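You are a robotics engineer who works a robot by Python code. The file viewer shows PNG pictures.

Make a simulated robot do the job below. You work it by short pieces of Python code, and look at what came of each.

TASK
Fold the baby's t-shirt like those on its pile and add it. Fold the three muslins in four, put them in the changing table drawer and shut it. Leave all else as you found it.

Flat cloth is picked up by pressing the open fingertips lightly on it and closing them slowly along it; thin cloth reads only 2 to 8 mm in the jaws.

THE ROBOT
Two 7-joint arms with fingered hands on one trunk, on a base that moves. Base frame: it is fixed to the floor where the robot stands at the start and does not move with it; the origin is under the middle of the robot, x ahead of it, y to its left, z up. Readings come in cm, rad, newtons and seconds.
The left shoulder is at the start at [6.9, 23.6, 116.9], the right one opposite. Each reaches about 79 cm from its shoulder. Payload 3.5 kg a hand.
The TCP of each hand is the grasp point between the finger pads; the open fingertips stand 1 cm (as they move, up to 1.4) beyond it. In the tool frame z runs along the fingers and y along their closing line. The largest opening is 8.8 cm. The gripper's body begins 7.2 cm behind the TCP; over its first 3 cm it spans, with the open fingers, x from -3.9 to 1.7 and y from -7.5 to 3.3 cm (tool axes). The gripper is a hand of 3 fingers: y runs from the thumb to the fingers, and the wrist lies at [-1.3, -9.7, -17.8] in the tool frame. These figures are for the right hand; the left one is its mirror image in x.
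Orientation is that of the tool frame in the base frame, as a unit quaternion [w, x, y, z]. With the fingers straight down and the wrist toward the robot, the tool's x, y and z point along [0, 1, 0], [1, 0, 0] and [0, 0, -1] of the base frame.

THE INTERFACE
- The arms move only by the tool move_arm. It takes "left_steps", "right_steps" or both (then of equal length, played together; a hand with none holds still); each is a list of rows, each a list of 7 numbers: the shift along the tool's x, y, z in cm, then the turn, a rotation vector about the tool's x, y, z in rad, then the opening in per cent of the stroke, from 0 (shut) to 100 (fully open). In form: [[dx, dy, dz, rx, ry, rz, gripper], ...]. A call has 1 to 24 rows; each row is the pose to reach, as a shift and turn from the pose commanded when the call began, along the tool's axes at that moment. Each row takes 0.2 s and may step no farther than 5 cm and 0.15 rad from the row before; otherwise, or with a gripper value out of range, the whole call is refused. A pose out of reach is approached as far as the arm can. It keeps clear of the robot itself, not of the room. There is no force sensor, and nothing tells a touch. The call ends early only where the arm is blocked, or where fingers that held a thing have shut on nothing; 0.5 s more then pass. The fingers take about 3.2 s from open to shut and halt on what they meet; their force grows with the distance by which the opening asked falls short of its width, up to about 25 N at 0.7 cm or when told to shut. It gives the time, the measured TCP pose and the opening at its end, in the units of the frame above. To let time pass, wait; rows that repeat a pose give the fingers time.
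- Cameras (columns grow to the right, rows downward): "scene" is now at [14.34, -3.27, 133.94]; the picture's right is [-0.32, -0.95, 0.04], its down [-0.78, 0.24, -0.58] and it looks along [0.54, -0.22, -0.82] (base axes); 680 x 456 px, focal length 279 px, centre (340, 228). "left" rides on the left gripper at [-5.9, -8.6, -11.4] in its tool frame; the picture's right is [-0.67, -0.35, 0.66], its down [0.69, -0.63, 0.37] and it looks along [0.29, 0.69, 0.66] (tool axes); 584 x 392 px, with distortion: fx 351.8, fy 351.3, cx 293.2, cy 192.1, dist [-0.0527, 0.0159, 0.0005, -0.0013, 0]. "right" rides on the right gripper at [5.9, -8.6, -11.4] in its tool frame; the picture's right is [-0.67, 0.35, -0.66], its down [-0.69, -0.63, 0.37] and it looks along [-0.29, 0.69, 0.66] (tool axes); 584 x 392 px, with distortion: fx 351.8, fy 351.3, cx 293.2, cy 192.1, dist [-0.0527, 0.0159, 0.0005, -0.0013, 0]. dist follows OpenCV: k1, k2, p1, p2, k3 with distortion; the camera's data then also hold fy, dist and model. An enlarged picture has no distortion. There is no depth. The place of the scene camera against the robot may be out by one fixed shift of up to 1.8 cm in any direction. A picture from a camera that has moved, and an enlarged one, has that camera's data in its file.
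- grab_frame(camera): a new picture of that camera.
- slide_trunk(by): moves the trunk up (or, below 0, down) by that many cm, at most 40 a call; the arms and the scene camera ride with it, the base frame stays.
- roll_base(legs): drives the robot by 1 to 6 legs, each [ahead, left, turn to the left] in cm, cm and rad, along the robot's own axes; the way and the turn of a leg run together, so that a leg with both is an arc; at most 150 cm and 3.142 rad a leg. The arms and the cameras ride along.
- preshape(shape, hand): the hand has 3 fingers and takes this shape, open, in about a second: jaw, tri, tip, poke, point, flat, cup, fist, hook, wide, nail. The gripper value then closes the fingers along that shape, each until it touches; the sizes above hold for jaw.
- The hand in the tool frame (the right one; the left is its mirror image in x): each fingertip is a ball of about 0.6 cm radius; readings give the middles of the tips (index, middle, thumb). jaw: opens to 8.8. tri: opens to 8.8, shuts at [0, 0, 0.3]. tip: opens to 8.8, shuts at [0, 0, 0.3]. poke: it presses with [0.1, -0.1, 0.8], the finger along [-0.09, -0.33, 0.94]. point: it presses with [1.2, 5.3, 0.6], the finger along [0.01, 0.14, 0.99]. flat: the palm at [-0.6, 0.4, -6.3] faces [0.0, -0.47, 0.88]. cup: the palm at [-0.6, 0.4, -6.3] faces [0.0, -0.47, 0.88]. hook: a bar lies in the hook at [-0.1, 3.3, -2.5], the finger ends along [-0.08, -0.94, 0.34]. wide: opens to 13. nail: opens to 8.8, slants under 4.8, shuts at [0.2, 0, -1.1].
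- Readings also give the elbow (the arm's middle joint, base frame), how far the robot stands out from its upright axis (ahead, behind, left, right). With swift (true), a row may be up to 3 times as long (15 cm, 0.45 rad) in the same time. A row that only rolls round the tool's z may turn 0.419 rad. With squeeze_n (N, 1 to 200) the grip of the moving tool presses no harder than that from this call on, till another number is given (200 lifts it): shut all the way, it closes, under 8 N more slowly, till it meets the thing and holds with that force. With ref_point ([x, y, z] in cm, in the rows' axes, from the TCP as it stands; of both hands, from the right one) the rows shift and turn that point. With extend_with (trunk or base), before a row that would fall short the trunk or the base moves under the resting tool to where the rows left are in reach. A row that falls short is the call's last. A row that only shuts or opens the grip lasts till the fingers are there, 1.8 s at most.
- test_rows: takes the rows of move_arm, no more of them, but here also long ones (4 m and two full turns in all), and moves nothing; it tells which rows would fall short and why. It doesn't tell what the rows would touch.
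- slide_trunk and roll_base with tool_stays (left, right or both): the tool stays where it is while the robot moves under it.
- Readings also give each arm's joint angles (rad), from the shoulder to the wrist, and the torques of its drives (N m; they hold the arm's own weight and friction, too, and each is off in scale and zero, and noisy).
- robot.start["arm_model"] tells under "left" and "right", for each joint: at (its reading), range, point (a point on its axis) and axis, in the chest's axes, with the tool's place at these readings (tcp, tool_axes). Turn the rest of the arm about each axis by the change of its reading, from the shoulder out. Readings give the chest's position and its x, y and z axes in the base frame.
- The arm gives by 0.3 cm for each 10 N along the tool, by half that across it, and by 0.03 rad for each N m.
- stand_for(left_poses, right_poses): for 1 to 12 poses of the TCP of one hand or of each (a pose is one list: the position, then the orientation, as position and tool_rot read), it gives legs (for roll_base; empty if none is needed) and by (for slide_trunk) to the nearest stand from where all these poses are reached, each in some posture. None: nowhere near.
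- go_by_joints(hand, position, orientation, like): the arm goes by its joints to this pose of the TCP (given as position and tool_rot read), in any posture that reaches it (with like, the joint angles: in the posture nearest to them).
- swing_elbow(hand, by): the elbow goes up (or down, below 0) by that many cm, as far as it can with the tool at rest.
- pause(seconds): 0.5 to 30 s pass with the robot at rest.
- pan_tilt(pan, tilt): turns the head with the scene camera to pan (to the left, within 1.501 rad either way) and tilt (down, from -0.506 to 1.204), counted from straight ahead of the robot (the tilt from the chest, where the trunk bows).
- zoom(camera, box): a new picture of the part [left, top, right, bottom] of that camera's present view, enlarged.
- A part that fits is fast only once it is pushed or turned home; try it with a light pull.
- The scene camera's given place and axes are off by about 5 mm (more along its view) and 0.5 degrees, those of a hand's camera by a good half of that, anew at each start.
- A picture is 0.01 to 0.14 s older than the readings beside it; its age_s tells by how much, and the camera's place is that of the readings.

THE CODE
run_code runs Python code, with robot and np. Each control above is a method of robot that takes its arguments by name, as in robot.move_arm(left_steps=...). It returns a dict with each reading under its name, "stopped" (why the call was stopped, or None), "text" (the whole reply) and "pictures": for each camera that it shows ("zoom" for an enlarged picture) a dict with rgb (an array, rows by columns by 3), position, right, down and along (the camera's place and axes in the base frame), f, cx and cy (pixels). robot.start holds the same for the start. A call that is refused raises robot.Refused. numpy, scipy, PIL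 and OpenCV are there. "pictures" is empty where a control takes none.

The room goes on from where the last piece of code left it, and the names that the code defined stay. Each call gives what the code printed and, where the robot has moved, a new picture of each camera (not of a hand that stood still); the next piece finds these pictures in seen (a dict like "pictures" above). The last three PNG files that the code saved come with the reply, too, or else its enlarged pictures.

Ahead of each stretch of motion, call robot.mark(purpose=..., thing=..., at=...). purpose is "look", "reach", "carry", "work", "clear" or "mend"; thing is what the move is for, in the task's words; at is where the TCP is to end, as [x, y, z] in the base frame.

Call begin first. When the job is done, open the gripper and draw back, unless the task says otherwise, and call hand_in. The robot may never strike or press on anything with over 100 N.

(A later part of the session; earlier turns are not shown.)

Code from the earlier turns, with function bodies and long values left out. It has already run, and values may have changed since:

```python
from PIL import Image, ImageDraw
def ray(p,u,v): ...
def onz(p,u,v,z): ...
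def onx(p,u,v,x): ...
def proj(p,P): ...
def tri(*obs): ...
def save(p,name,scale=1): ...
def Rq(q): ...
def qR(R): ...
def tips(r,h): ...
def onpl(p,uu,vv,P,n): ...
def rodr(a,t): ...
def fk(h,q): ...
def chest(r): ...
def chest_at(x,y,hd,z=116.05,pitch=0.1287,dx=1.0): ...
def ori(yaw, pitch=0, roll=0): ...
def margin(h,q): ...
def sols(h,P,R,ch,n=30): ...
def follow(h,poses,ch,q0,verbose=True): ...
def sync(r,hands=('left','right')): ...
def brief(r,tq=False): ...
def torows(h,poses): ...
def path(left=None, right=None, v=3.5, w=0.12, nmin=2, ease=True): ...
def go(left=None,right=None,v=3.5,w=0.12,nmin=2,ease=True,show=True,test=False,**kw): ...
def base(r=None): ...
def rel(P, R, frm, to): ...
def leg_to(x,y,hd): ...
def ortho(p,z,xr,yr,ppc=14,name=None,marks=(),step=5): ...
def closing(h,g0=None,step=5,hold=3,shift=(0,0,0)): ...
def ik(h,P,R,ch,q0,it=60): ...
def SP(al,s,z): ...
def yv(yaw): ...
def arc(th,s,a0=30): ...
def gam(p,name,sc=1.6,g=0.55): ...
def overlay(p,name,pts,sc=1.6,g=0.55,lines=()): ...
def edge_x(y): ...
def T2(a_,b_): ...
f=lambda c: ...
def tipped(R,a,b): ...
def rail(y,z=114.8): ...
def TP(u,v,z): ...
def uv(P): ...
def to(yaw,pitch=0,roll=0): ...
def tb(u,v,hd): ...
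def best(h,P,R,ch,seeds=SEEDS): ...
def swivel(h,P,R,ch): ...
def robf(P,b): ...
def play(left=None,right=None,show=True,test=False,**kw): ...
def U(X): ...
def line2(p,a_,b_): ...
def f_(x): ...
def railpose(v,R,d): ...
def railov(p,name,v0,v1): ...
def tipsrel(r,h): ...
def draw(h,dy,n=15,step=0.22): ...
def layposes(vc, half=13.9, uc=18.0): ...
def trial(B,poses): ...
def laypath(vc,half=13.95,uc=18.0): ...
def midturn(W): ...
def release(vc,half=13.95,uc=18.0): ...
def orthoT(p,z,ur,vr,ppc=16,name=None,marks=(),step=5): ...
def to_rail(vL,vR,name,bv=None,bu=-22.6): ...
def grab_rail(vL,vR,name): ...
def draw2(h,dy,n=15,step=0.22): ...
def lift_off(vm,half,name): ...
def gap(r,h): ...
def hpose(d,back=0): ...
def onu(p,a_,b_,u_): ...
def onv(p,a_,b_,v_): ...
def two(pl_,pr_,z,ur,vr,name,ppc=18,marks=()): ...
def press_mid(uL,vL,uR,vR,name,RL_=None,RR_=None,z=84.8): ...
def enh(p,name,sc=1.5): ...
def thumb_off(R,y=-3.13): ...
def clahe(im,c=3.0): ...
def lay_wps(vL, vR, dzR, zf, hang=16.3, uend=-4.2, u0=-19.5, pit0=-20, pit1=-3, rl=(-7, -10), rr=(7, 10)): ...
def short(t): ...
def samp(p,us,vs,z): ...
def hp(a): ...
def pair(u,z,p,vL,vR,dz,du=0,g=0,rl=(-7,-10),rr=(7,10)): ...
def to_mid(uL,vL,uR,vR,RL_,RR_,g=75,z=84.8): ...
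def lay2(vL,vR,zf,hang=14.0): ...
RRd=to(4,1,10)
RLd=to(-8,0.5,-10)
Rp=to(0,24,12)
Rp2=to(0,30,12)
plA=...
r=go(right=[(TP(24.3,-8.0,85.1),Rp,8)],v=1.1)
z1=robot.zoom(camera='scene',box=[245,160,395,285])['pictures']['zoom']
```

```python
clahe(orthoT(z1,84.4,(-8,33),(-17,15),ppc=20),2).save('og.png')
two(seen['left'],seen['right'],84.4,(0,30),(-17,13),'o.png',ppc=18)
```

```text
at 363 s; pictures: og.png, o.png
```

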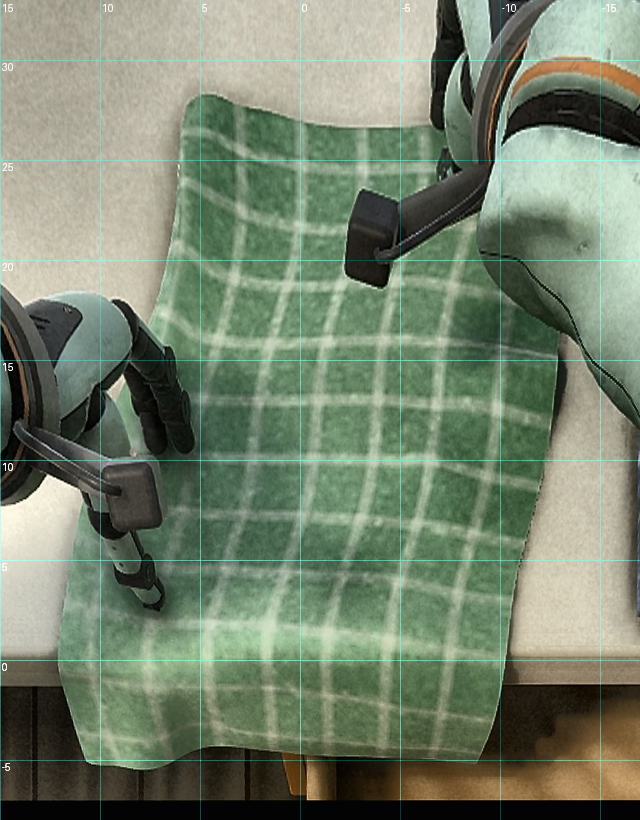

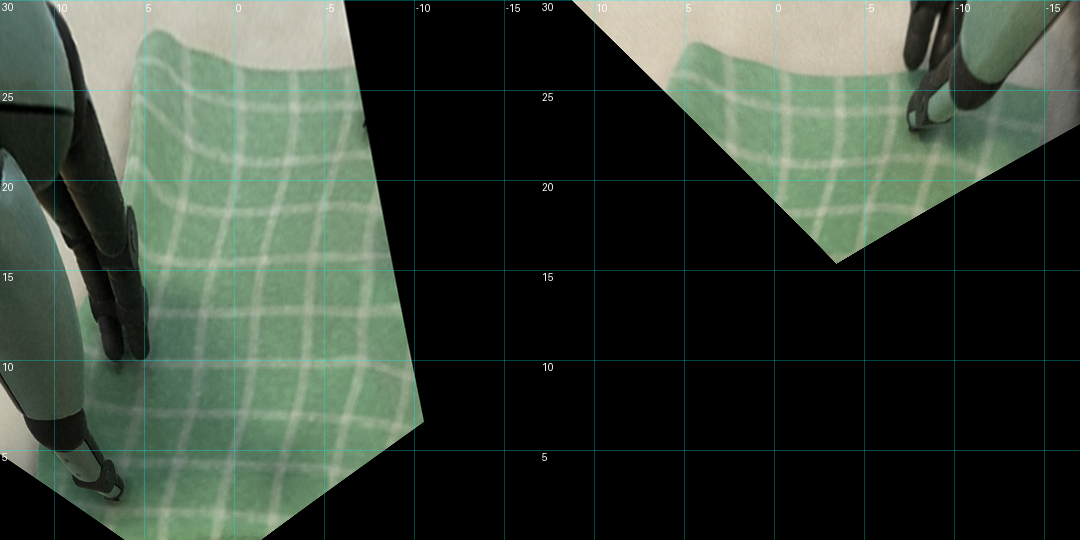

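```python
robot.mark(purpose='mend',thing='green muslin',at=[float(x) for x in TP(10.1,7.3,84.95)])
RLd=to(-5,0.5,-10)
r=go(left=[(TP(6.6,6.0,86.6),to(-8,0.5,-10),70),(TP(9.6,4.1,86.8),RLd,70),(TP(10.1,3.9,84.95),RLd,70)],right=[(TP(23.8,-8.3,87.3),Rp,10),(TP(19,-10,90.5),to(2,16,12),24),(TP(15,-11,91),to(3,9,12),36)],v=2.4,show=False)
za=robot.zoom(camera='scene',box=[245,160,395,285])['pictures']['zoom']
r=go(left=[(TP(10.1,7.3,84.95),RLd,70)],v=0.9)
z1=robot.zoom(camera='scene',box=[245,160,395,285])['pictures']['zoom']
A_=clahe(orthoT(za,84.4,(-8,31),(-17,17),ppc=16),2);B_=clahe(orthoT(z1,84.4,(-8,31),(-17,17),ppc=16),2)
I=Image.new('RGB',(A_.width*2,A_.height));I.paste(A_,(0,0));I.paste(B_,(A_.width,0));I.save('og.png')
```

```text
t 367.0 stopped None base [5.5, -1.22, -0.101] chest [6.43, -0.98, 116.1] out [69.0, 26.0, 46.0, 37.0]
  l [65.44  6.03 85.21] err [-0.14 -0.22  0.26] 0.012 w 6.14 el [37.8, 34.4, 102.0] q [ 0.94  0.73 -0.84  1.59  1.02 -1.25  1.27] tips [[-0.53, 3.73, 0.27], [0.95, 3.79, 0.31], [-0.02, -3.8, 0.16]]
  r [ 68.5  -12.66  91.03] err [-0.12 -0.22  0.03] 0.002 w 2.93 el [33.1, -33.3, 99.4] q [ 0.98  0.4  -0.58  1.44  0.8  -1.38  1.21] tips [[0.53, 2.15, 0.29], [-0.87, 2.15, 0.39], [0.05, -2.12, 0.32]]
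at 367 s; pictures: scene, right, left, og.png
```

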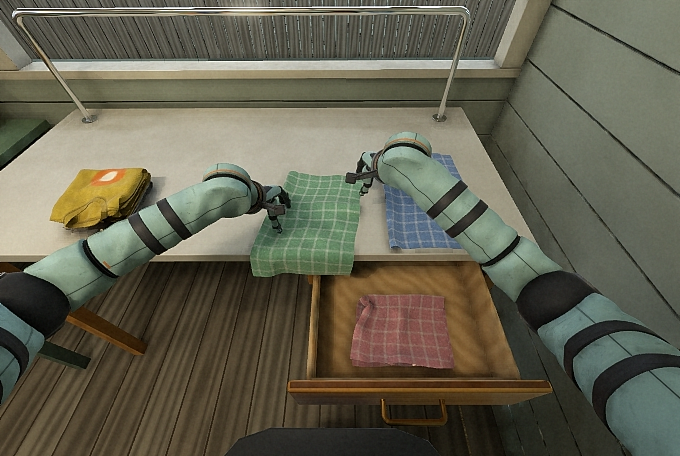

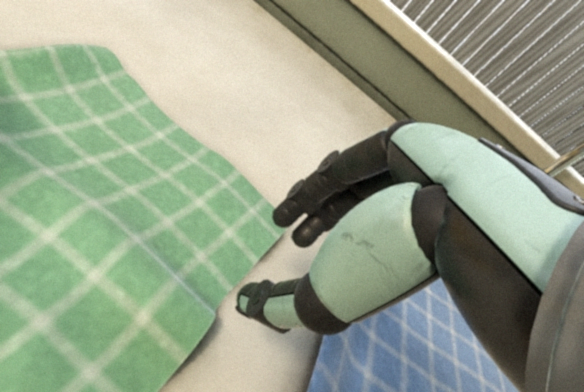

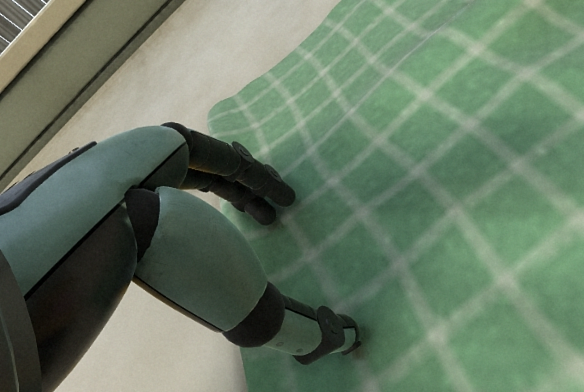

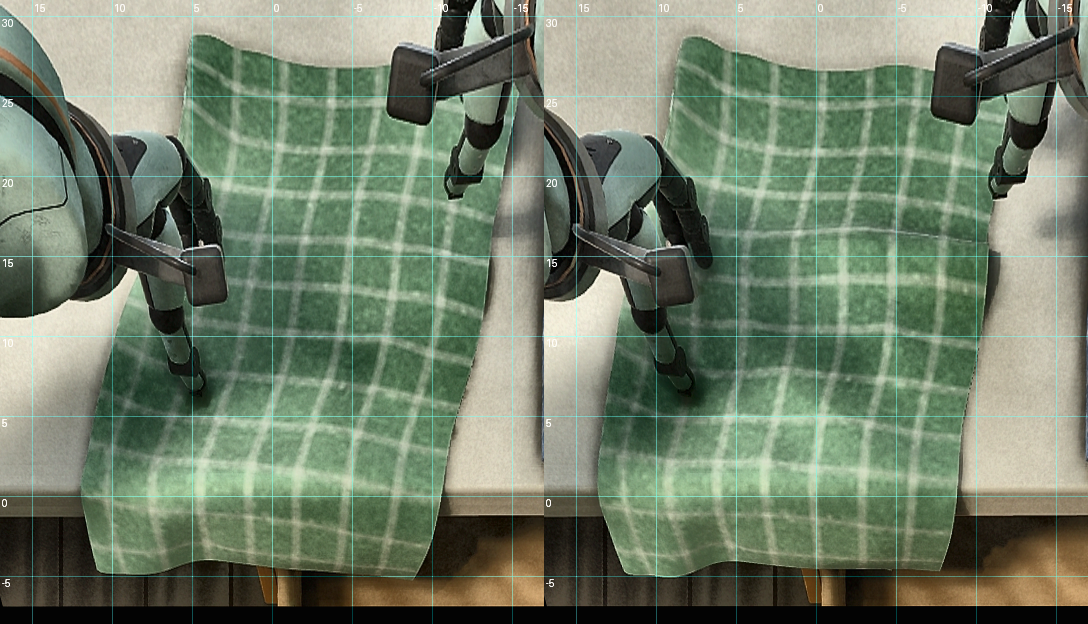

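```python
robot.mark(purpose='work',thing='green muslin',at=[float(x) for x in TP(11,7.3,90)])
r=play(left=closing('left',hold=1),squeeze_n=15,show=False)
r=go(left=[(TP(10.4,7.3,87),RLd,0),(TP(11.5,7.3,90.5),RLd,0)],v=1.6)
z1=robot.zoom(camera='scene',box=[245,160,395,285])['pictures']['zoom'];save(z1,'z1.png',1.3)
pr_=robot.grab_frame(camera='right')['pictures']['right'];save(pr_,'r.png',1.4)
```

```text
t 374.0 stopped None base [5.5, -1.22, -0.101] chest [6.54, -0.96, 116.09] out [69.0, 26.0, 46.0, 37.0]
  l [66.84  5.97 90.58] err [-0.13 -0.14  0.08] 0.004 w 1.01 el [39.4, 34.1, 104.8] q [ 1.04  0.75 -0.8   1.59  1.16 -1.36  1.28] tips [[-0.63, 0.8, 0.16], [0.91, 0.81, 0.21], [-0.21, -0.35, -0.02]]
  r [ 68.54 -12.63  91.01] err [-0.08 -0.19  0.01] 0.002 w 2.93 el [33.1, -33.3, 99.4] q [ 0.98  0.4  -0.58  1.44  0.8  -1.38  1.21] tips [[0.53, 2.15, 0.29], [-0.87, 2.15, 0.39], [0.05, -2.12, 0.32]]
at 374 s; pictures: scene, left, z1.png, r.png
```

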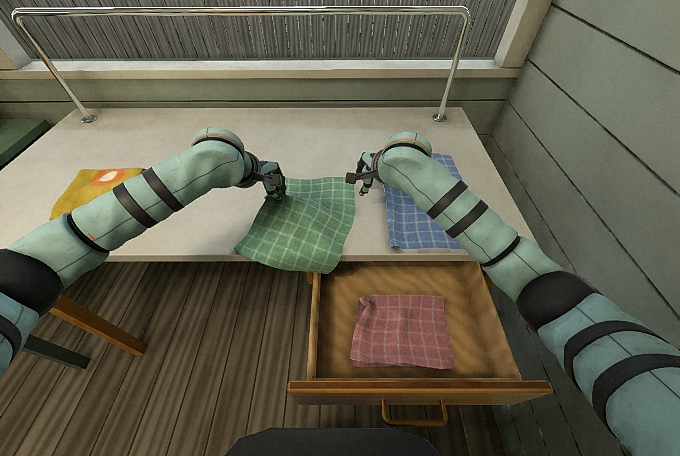

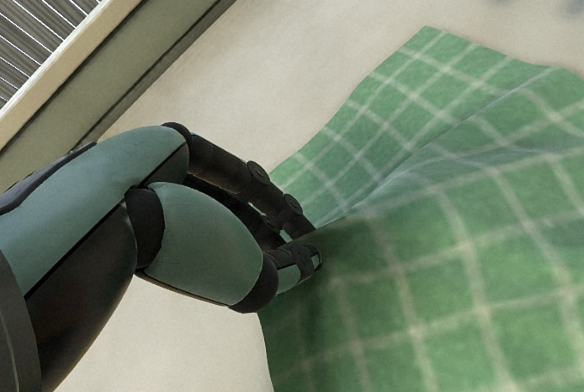

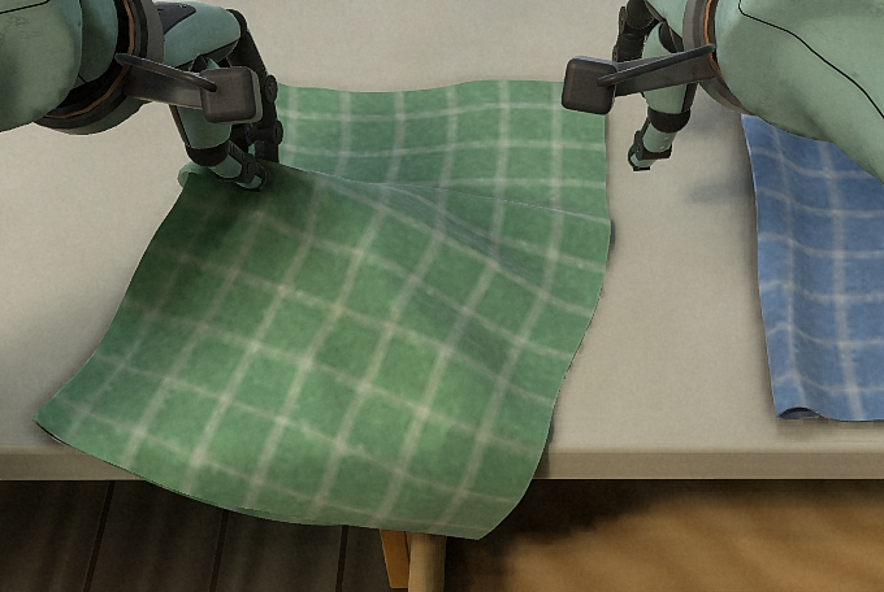

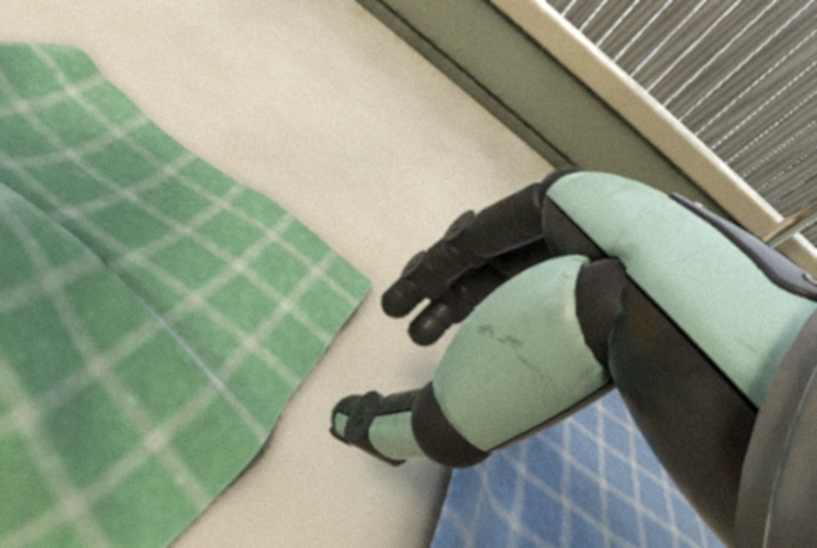

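```python
robot.mark(purpose='reach',thing='green muslin',at=[float(x) for x in TP(8.6,-3,84.85)])
RLd=to(-12,0.5,-12);RRd=to(-2,1.3,13)
r=go(left=[(TP(10.2,7.5,87.6),RLd,0)],right=[(TP(8.3,-3.8,90.3),RRd,72)],v=2.0)
z1=robot.zoom(camera='scene',box=[245,160,395,285])['pictures']['zoom'];save(z1,'z1.png',1.3)
two(seen['left'],seen['right'],85,(0,28),(-14,14),'o.png',ppc=20)
```

```text
t 376.2 stopped None base [5.5, -1.22, -0.101] chest [6.52, -0.9, 116.09] out [64.0, 26.0, 47.0, 31.0]
  l [65.64  6.31 87.68] err [-0.06 -0.13  0.08] 0.006 w 1.01 el [38.1, 35.2, 103.3] q [ 0.97  0.77 -0.8   1.58  1.19 -1.22  1.08] tips [[-0.63, 0.8, 0.16], [0.91, 0.81, 0.21], [-0.21, -0.35, -0.02]]
  r [62.58 -4.78 90.38] err [-0.1  -0.17  0.08] 0.008 w 6.52 el [32.7, -27.9, 97.2] q [ 0.95  0.21 -0.61  1.55  0.8  -1.75  1.54] tips [[0.51, 3.66, 0.5], [-1.02, 3.68, 0.41], [-0.06, -3.82, 0.35]]
at 376 s; pictures: scene, right, left, z1.png, o.png
```

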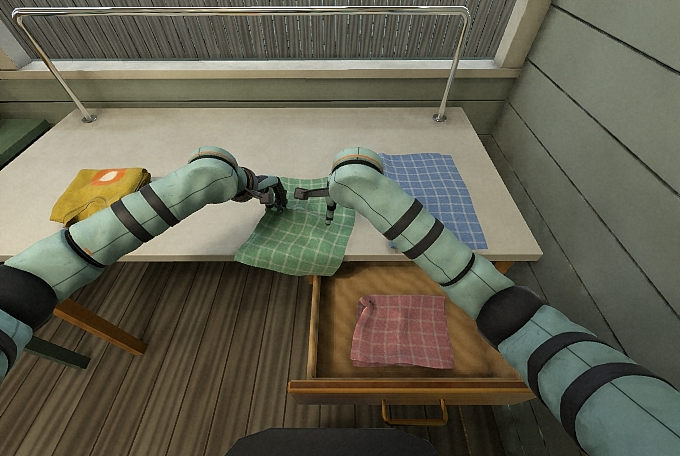

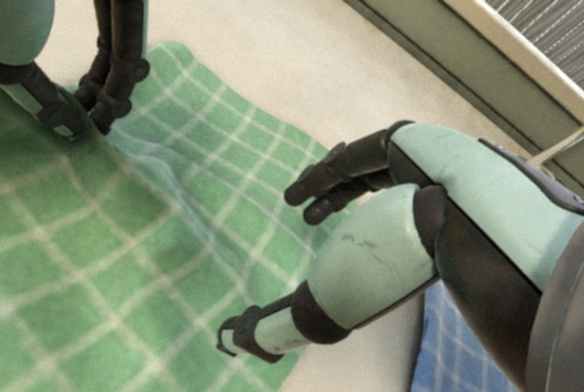

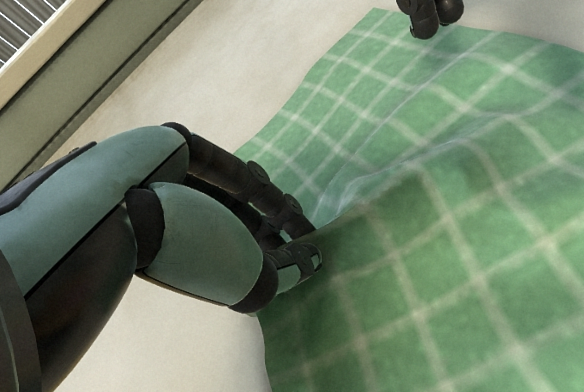

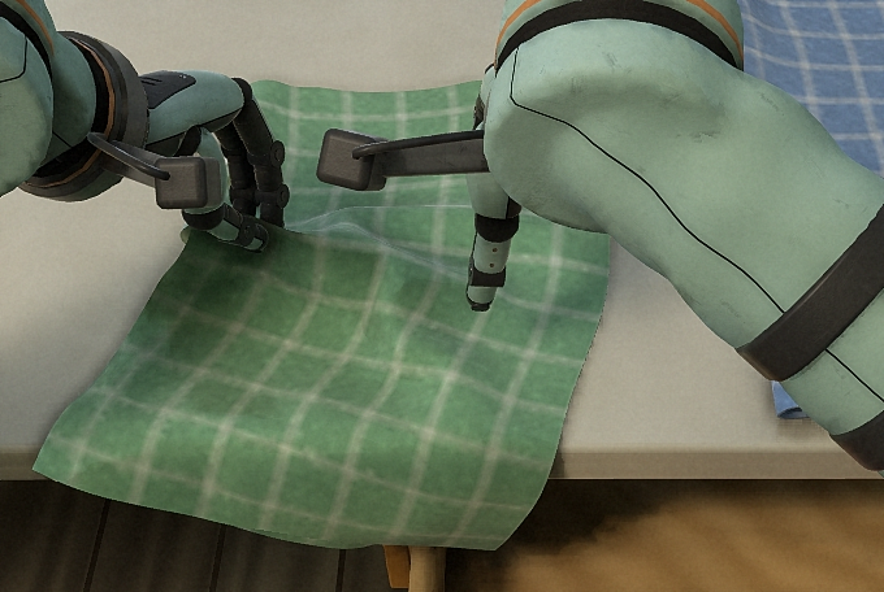

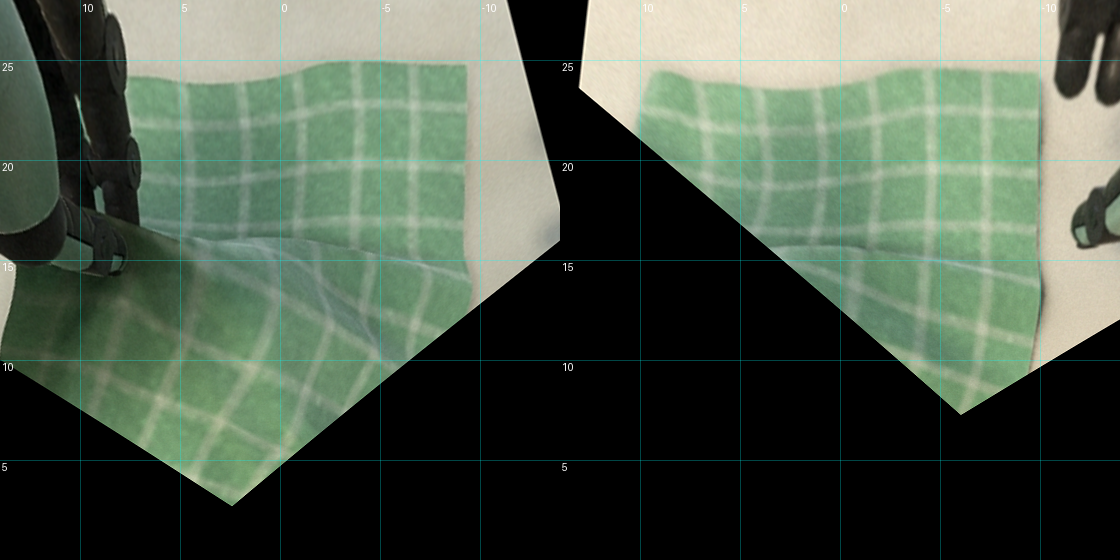

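```python
A_=clahe(orthoT(seen['left'],85,(-3,27),(-12,12),ppc=18),2);B_=clahe(orthoT(seen['right'],85,(-3,27),(-12,12),ppc=18),2);C_=clahe(orthoT(z1,85,(-3,27),(-12,12),ppc=18),2)
I=Image.new('RGB',(A_.width*3,A_.height))
for i,X in enumerate((A_,B_,C_)): I.paste(X,(i*A_.width,0))
I.save('o.png')
```

```text
at 376 s; pictures: o.png
```

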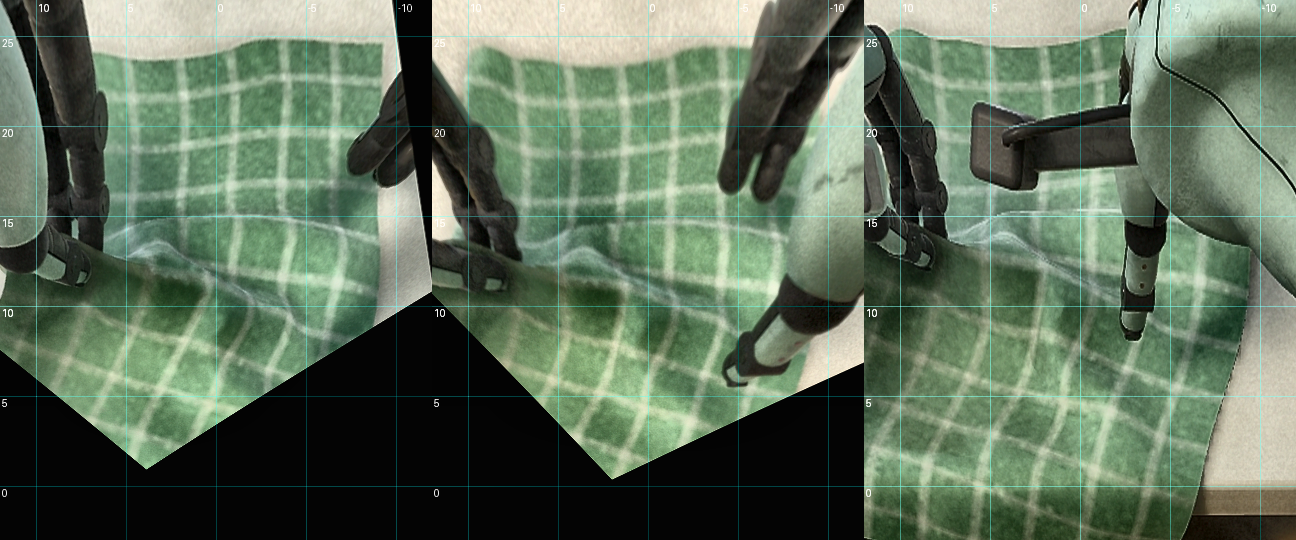

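```python
RLd=to(-24,0.5,-16);RRd=to(-15,1.3,15)
r=go(left=[(TP(10.3,7.5,87.2),to(-20,0.5,-15),0),(TP(10.4,7.4,86.6),RLd,0),(TP(10.4,7.4,86.2),RLd,0)],right=[(TP(8.8,-2.7,88.3),to(-10,1.3,15),72),(TP(8.9,-2.3,86),RRd,72),(TP(8.9,-2.3,84.9),RRd,72)],v=1.8,show=False)
brief(r,True);print([U(x) for x in tips(r,'right')])
robot.mark(purpose='work',thing='green muslin',at=[float(x) for x in TP(9,-2.3,92)])
r=play(right=closing('right',hold=1),squeeze_n=15)
z1=robot.zoom(camera='scene',box=[245,160,395,285])['pictures']['zoom'];save(z1,'z1.png',1.3)
```

```text
t 378.0 stopped None base [5.5, -1.22, -0.101] chest [6.41, -0.88, 116.11] out [64.0, 26.0, 47.0, 31.0]
  l [65.78  6.19 86.29] err [-0.11 -0.13  0.09] 0.003 w 1.01 el [38.1, 34.9, 103.0] q [ 0.96  0.75 -0.78  1.44  1.43 -1.08  0.64] tips [[-0.63, 0.8, 0.16], [0.91, 0.81, 0.21], [-0.21, -0.35, -0.02]]
    tq [15.29, 4.11, 5.0, 2.4, -0.07, 0.17, 0.21]
  r [63.33 -3.43 85.23] err [-0.1  -0.25  0.33] 0.006 w 6.5 el [33.0, -26.9, 97.5] q [ 0.98  0.19 -0.79  1.4   0.67 -1.65  1.86] tips [[0.51, 3.66, 0.5], [-0.89, 3.73, 0.4], [-0.06, -3.82, 0.35]]
    tq [10.97, 0.95, 3.18, 1.91, 0.33, -0.19, 0.05]
[array([12.54, -2.9 , 84.98]), array([12.26, -4.25, 84.72]), array([ 5.16, -1.55, 84.77])]
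t 383.7 stopped None base [5.5, -1.22, -0.101] chest [6.4, -0.88, 116.11] out [64.0, 26.0, 47.0, 31.0]
  l [65.78  6.19 86.31] err [-0.11 -0.13  0.11] 0.005 w 1.01 el [38.1, 34.9, 103.0] q [ 0.96  0.75 -0.78  1.44  1.43 -1.08  0.64] tips [[-0.63, 0.8, 0.16], [0.91, 0.81, 0.21], [-0.21, -0.35, -0.02]]
  r [63.37 -3.37 85.27] err [-0.06 -0.19  0.37] 0.004 w 0.99 el [33.0, -26.9, 97.5] q [ 0.98  0.19 -0.79  1.4   0.67 -1.65  1.86] tips [[0.5, 0.85, 0.25], [-0.85, 1.03, 0.24], [0.04, -0.56, 0.09]]
at 384 s; pictures: scene, right, left, z1.png
```

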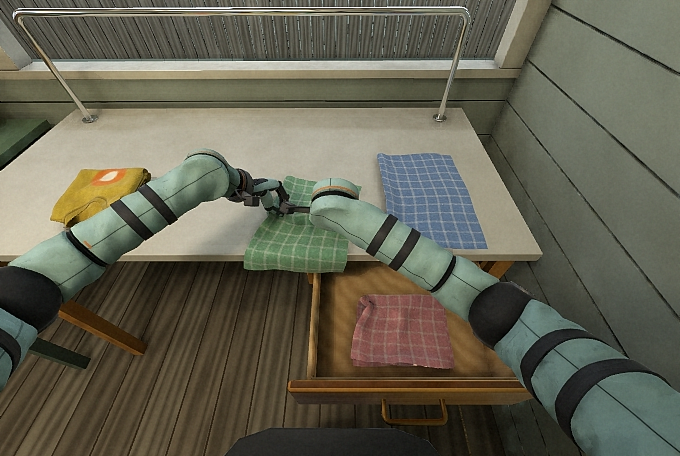

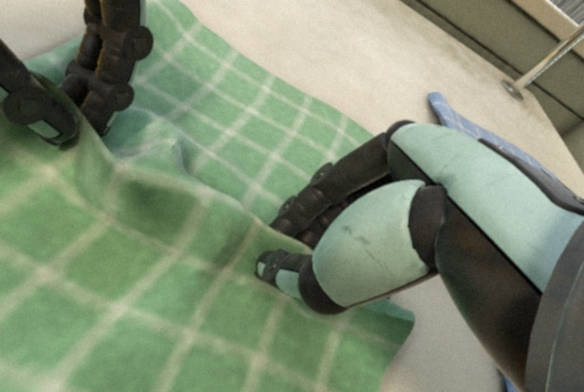

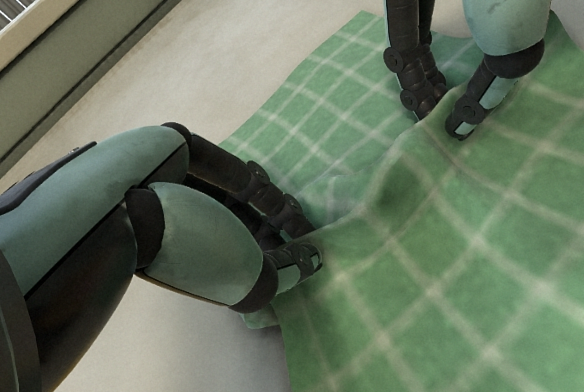

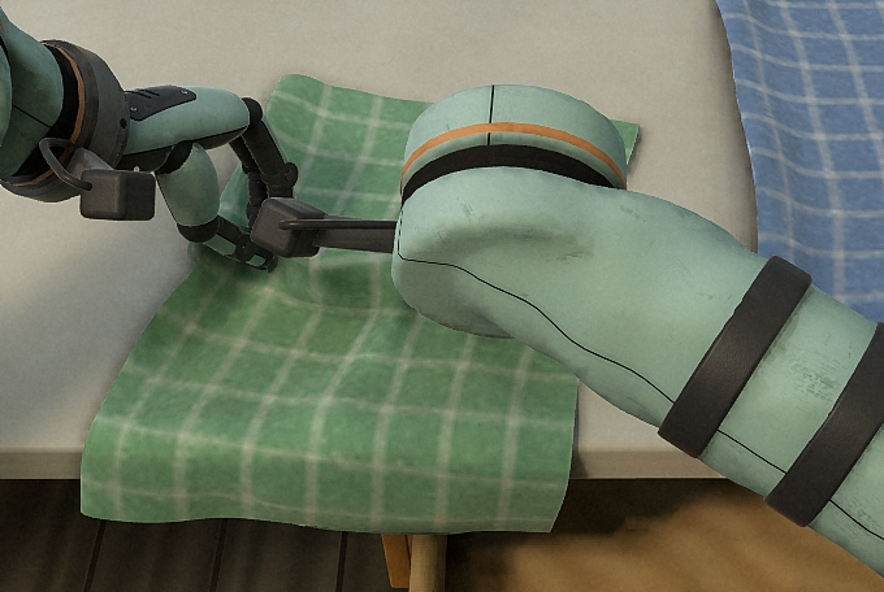

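```python
RLh=to(-6,0,-14);RRh=to(3,0,14)
r=go(left=[(TP(10,7.5,88.5),to(-18,0.5,-16),0),(TP(9.3,7.7,94),RLh,0)],right=[(TP(8.9,-2.4,88),to(-9,1,15),0),(TP(9.3,-2.7,94),RRh,0)],v=1.8)
z1=robot.zoom(camera='scene',box=[245,150,395,275])['pictures']['zoom'];save(z1,'z1.png',1.3)
```

```text
t 385.6 stopped None base [5.5, -1.22, -0.101] chest [6.51, -0.91, 116.14] out [63.0, 26.0, 48.0, 32.0]
  l [64.75  6.61 94.16] err [-0.07 -0.12  0.16] 0.004 w 1.01 el [38.9, 36.6, 106.7] q [ 1.05  0.85 -0.78  1.72  1.29 -1.38  1.33] tips [[-0.63, 0.8, 0.16], [0.91, 0.81, 0.21], [-0.21, -0.35, -0.02]]
  r [63.68 -3.82 94.11] err [-0.1  -0.2   0.11] 0.007 w 0.65 el [35.6, -29.5, 101.7] q [ 1.11  0.3  -0.68  1.5   1.01 -1.7   1.53] tips [[0.63, 0.68, 0.22], [-0.95, 0.82, 0.23], [0.07, -0.52, 0.14]]
at 386 s; pictures: scene, right, left, z1.png
```

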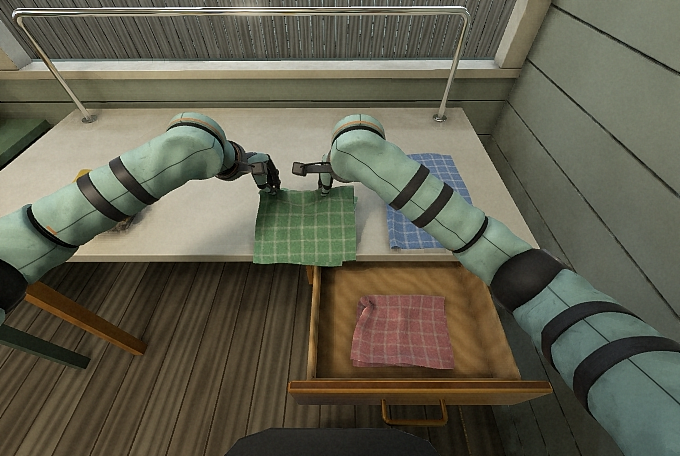

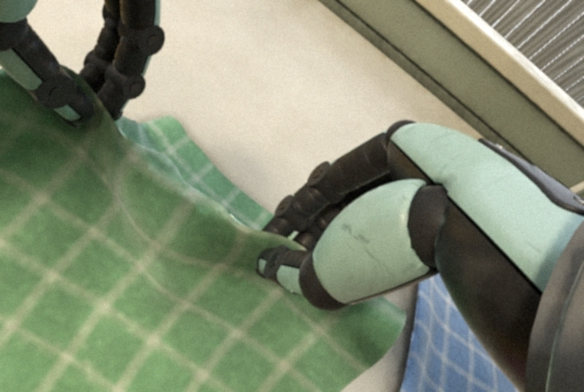

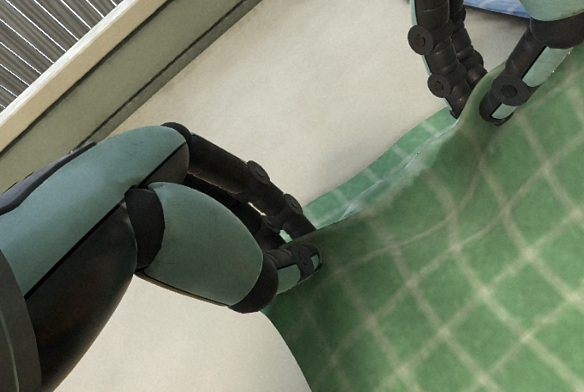

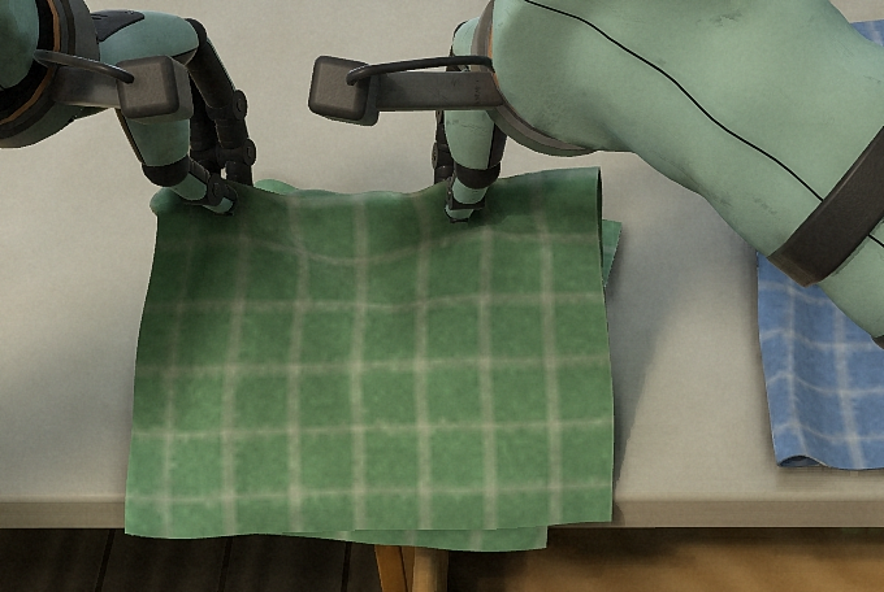

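```python
r=go(left=[(TP(8.5,7.8,98),RLh,0),(TP(6.5,7.6,102),RLh,0)],right=[(TP(8.5,-2.9,98),RRh,0),(TP(6.5,-3.1,102),RRh,0)],v=1.8)
z1=robot.zoom(camera='scene',box=[235,140,395,275])['pictures']['zoom'];save(z1,'z1.png',1.3)
```

```text
t 387.5 stopped None base [5.5, -1.22, -0.101] chest [6.49, -0.91, 116.14] out [60.0, 26.0, 50.0, 32.0]
  l [ 61.9    6.74 102.1 ] err [-0.13 -0.17  0.1 ] 0.004 w 1.01 el [39.4, 38.0, 111.3] q [ 1.17  0.96 -0.75  1.87  1.49 -1.56  1.49] tips [[-0.63, 0.8, 0.16], [0.91, 0.81, 0.21], [-0.21, -0.35, -0.02]]
  r [ 60.83  -3.97 102.03] err [-0.13 -0.24  0.03] 0.007 w 0.65 el [36.9, -29.8, 104.5] q [ 1.19  0.33 -0.6   1.66  1.23 -2.01  1.72] tips [[0.63, 0.68, 0.22], [-0.95, 0.82, 0.23], [0.07, -0.52, 0.14]]
at 389 s; pictures: scene, right, left, z1.png
```

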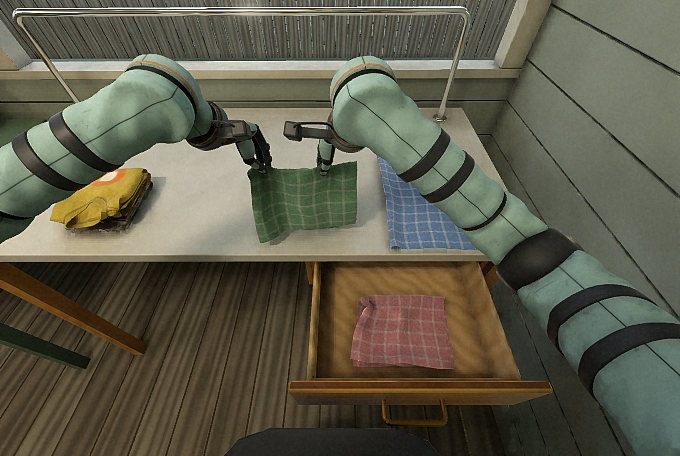

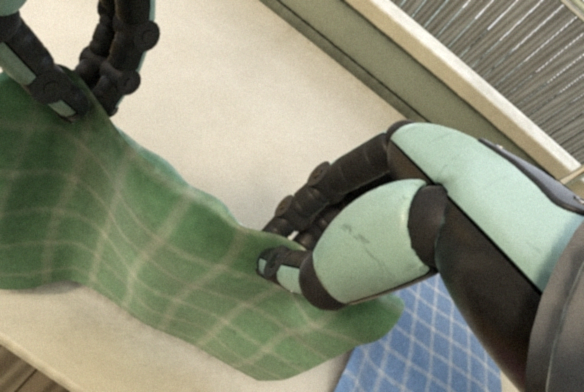

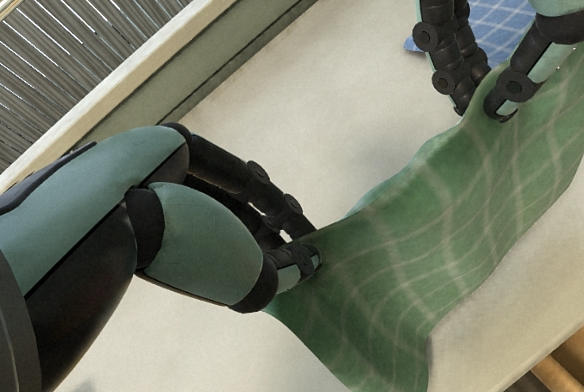

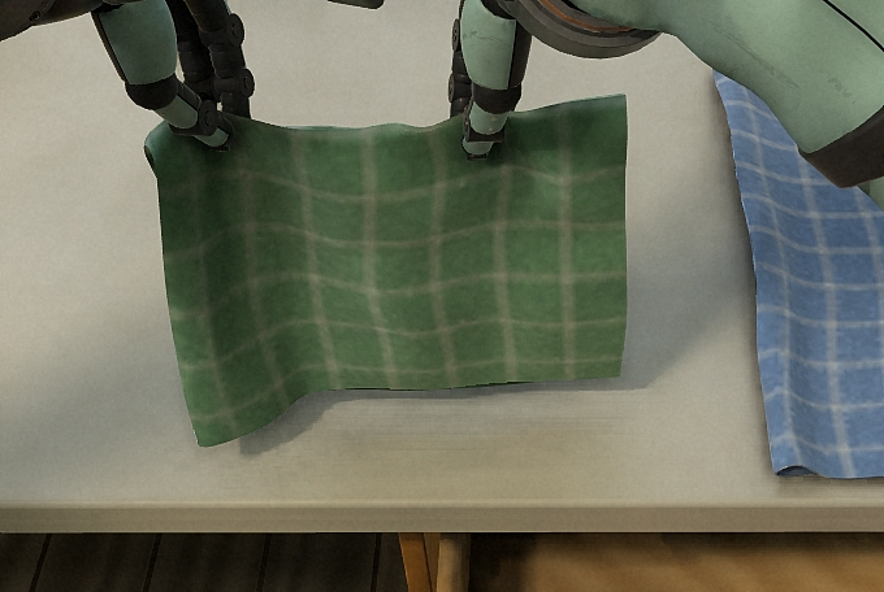

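```python
robot.mark(purpose='carry',thing='green muslin',at=[float(x) for x in TP(-4.7,-26.2,72.6)])
kw=dict(rl=(-6,-14),rr=(3,14));sp=10.7
def pr(u,z,p,v,**k): return pair(u,z,p,v,v-sp,k.get('dz',0),du=k.get('du',0),**kw)
W=[pr(-2,102,-3,0.5),pr(-8.5,98,-9,-8),pr(-12.8,88.5,-15,-10.8),pr(-15.8,86.9,-19,-11.8),pr(-19.2,86.6,-24,-15.2)]
r=go(left=[w[0] for w in W],right=[w[1] for w in W],v=2.7)
zd=robot.zoom(camera='scene',box=[300,275,520,430])['pictures']['zoom'];save(zd,'zd.png',1.4)
```

```text
t 393.6 stopped None base [5.5, -1.22, -0.101] chest [6.34, -1.11, 116.13] out [42.0, 26.0, 31.0, 54.0]
  l [ 34.05 -13.41  86.59] err [-0.13 -0.21 -0.01] 0.006 w 0.99 el [41.9, 19.7, 104.3] q [ 1.25  0.32 -1.31  2.01  1.47 -1.86  2.48] tips [[-0.63, 0.8, 0.16], [0.91, 0.81, 0.21], [-0.21, -0.35, -0.02]]
  r [ 33.05 -24.06  86.51] err [-0.06 -0.21 -0.09] 0.005 w 0.65 el [11.0, -47.9, 95.8] q [ 0.19  0.87 -0.28  2.47  1.6  -2.08  1.71] tips [[0.63, 0.68, 0.22], [-0.95, 0.82, 0.23], [0.07, -0.52, 0.14]]
at 394 s; pictures: scene, right, left, zd.png
```

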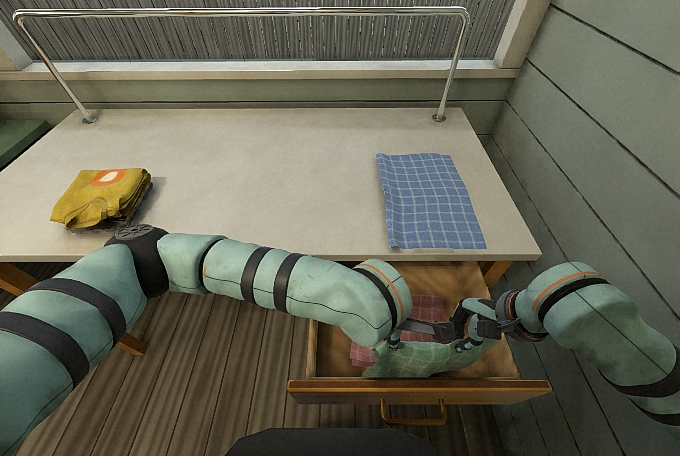

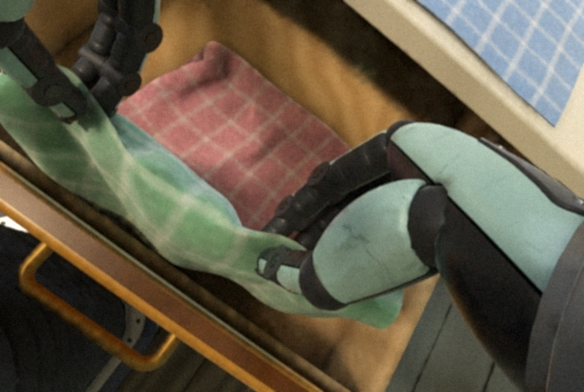

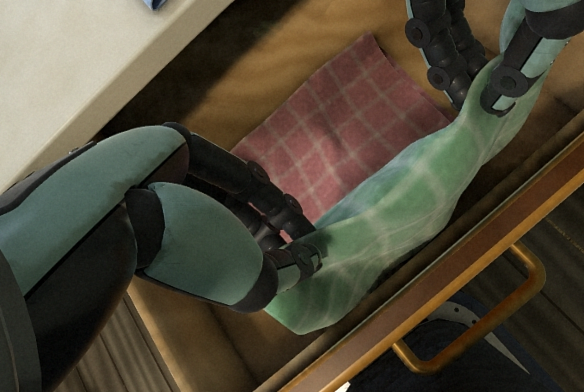

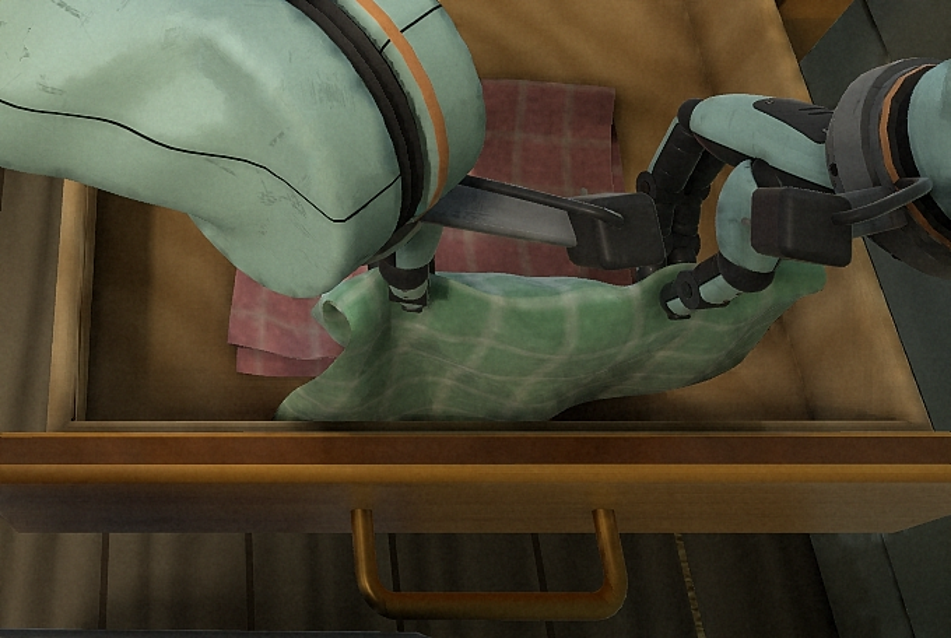

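```python
W=[pr(-18.3,85.2,-23,-15.4),pr(-13.2,80.8,-16,-15.5),pr(-8.2,76.2,-8,-15.5),pr(-4.6,72.8,0,-15.5)]
r=go(left=[w[0] for w in W],right=[w[1] for w in W],v=2.0)
zd=robot.zoom(camera='scene',box=[300,245,520,400])['pictures']['zoom'];save(zd,'zd.png',1.4)
```

```text
t 396.9 stopped None base [5.5, -1.22, -0.101] chest [6.36, -1.08, 116.11] out [49.0, 26.0, 31.0, 45.0]
  l [ 48.59 -15.11  72.8 ] err [-0.08 -0.15  0.  ] 0.002 w 0.99 el [38.0, 19.9, 97.9] q [ 1.04  0.25 -1.43  1.47  0.61 -1.28  2.05] tips [[-0.63, 0.8, 0.16], [0.91, 0.81, 0.21], [-0.21, -0.35, -0.02]]
  r [ 47.57 -25.77  72.69] err [-0.03 -0.16 -0.11] 0.002 w 0.65 el [10.0, -39.4, 89.0] q [ 0.14  0.51 -0.31  1.87  0.75 -1.18  0.82] tips [[0.63, 0.68, 0.22], [-0.95, 0.82, 0.23], [0.07, -0.52, 0.14]]
at 397 s; pictures: scene, right, left, zd.png
```

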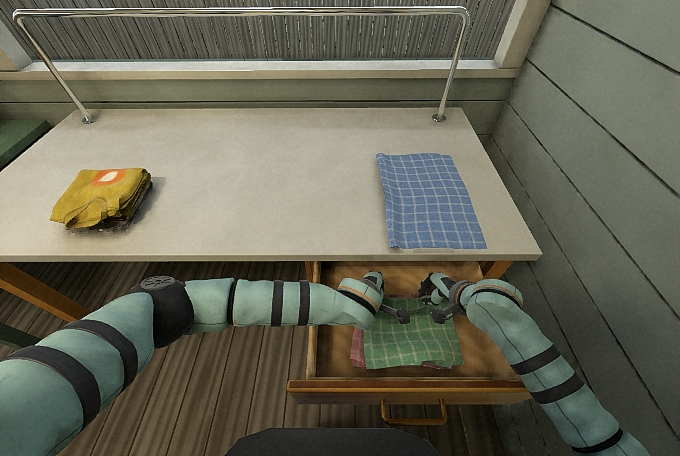

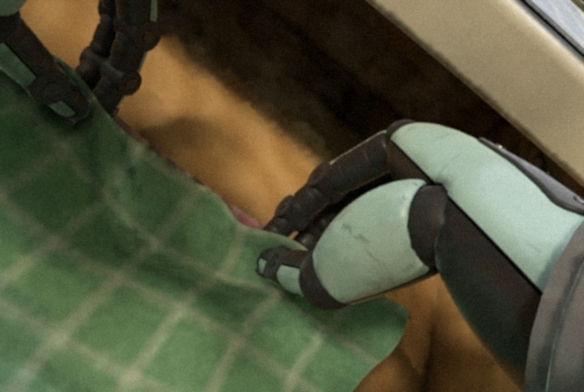

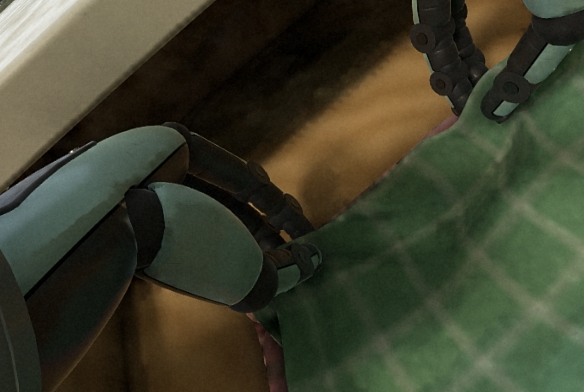

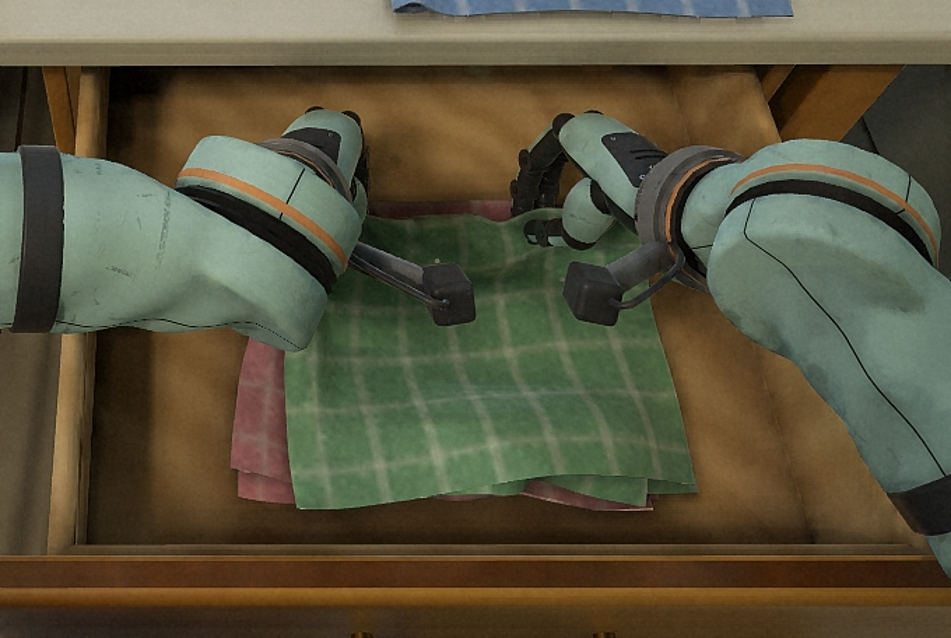

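```python
robot.mark(purpose='clear',thing='green muslin',at=[float(x) for x in TP(-2.9,-26.2,73.1)])
r=go(left=[(TP(-3.8,-15.5,72.8),to(-6,5,-14),20),(TP(-2.7,-15.5,73.1),to(-6,11,-14),32)],right=[(TP(-3.8,-26.2,72.7),to(3,5,14),20),(TP(-2.7,-26.2,73.0),to(3,11,14),32)],v=1.0)
zd=robot.zoom(camera='scene',box=[300,245,520,400])['pictures']['zoom'];save(zd,'zd.png',1.4)
zb=robot.zoom(camera='scene',box=[355,140,505,260])['pictures']['zoom']
clahe(orthoT(zb,84.4,(-1,41),(-43,-14),ppc=22),2).save('ob.png')
for bu,bv in[(-48.9,-12),(-48.9,-13.5),(-48.9,-15)]:
  for RLb in (to(-6,1.5,-14),to(-9,2,-18)):
    B=tb(bu,bv,0);RRb=to(0,1.5,13)
    print(bu,bv,'blue',short(trial(B,{'left':[(TP(-6,-18,88),RLb),(TP(8,-21,92),RLb),(TP(18.9,-21.7,88),RLb),(TP(18.9,-21.7,84.5),RLb)],'right':[(TP(-6,-29,88),RRb),(TP(8,-32,92),RRb),(TP(19,-32.3,88),RRb),(TP(19,-32.3,84.5),RRb)]}))[:130])
```

```text
t 398.4 stopped None base [5.5, -1.22, -0.101] chest [6.34, -1.09, 116.12] out [51.0, 26.0, 31.0, 44.0]
  l [ 50.49 -15.3   73.12] err [-0.07 -0.15  0.02] 0.003 w 2.72 el [37.4, 20.1, 97.1] q [ 1.01  0.24 -1.47  1.46  0.35 -1.26  2.16] tips [[-0.46, 1.96, 0.33], [0.89, 1.98, 0.34], [-0.04, -2.1, 0.23]]
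  r [ 49.41 -26.01  72.99] err [-0.08 -0.21 -0.01] 0.003 w 2.64 el [8.6, -38.6, 88.6] q [ 0.09  0.49 -0.3   1.84  0.57 -0.9   0.7 ] tips [[0.45, 2.07, 0.32], [-0.9, 2.01, 0.27], [0.06, -1.96, 0.21]]
-48.9 -12 blue left hand would fall short: row 3, 4 (row 3: the arm is stretched; short by 0.5 cm and 0.0 rad; the last pose is in reach with the
-48.9 -12 blue left hand would fall short: row 4 (row 4: the arm is stretched; short by 3.1 cm and 0.0 rad; the last pose is in reach with the tr
-48.9 -13.5 blue left hand would fall short: row 4 (row 4: the arm is stretched; short by 2.1 cm and 0.0 rad; the last pose is in reach with the tr
-48.9 -13.5 blue left hand would fall short: row 4 (row 4: the arm is stretched; short by 1.1 cm and 0.0 rad; the last pose is in reach with the tr
-48.9 -15 blue every row is in reach
-48.9 -15 blue every row is in reach
at 398 s; pictures: scene, right, left, zd.png, ob.png
```

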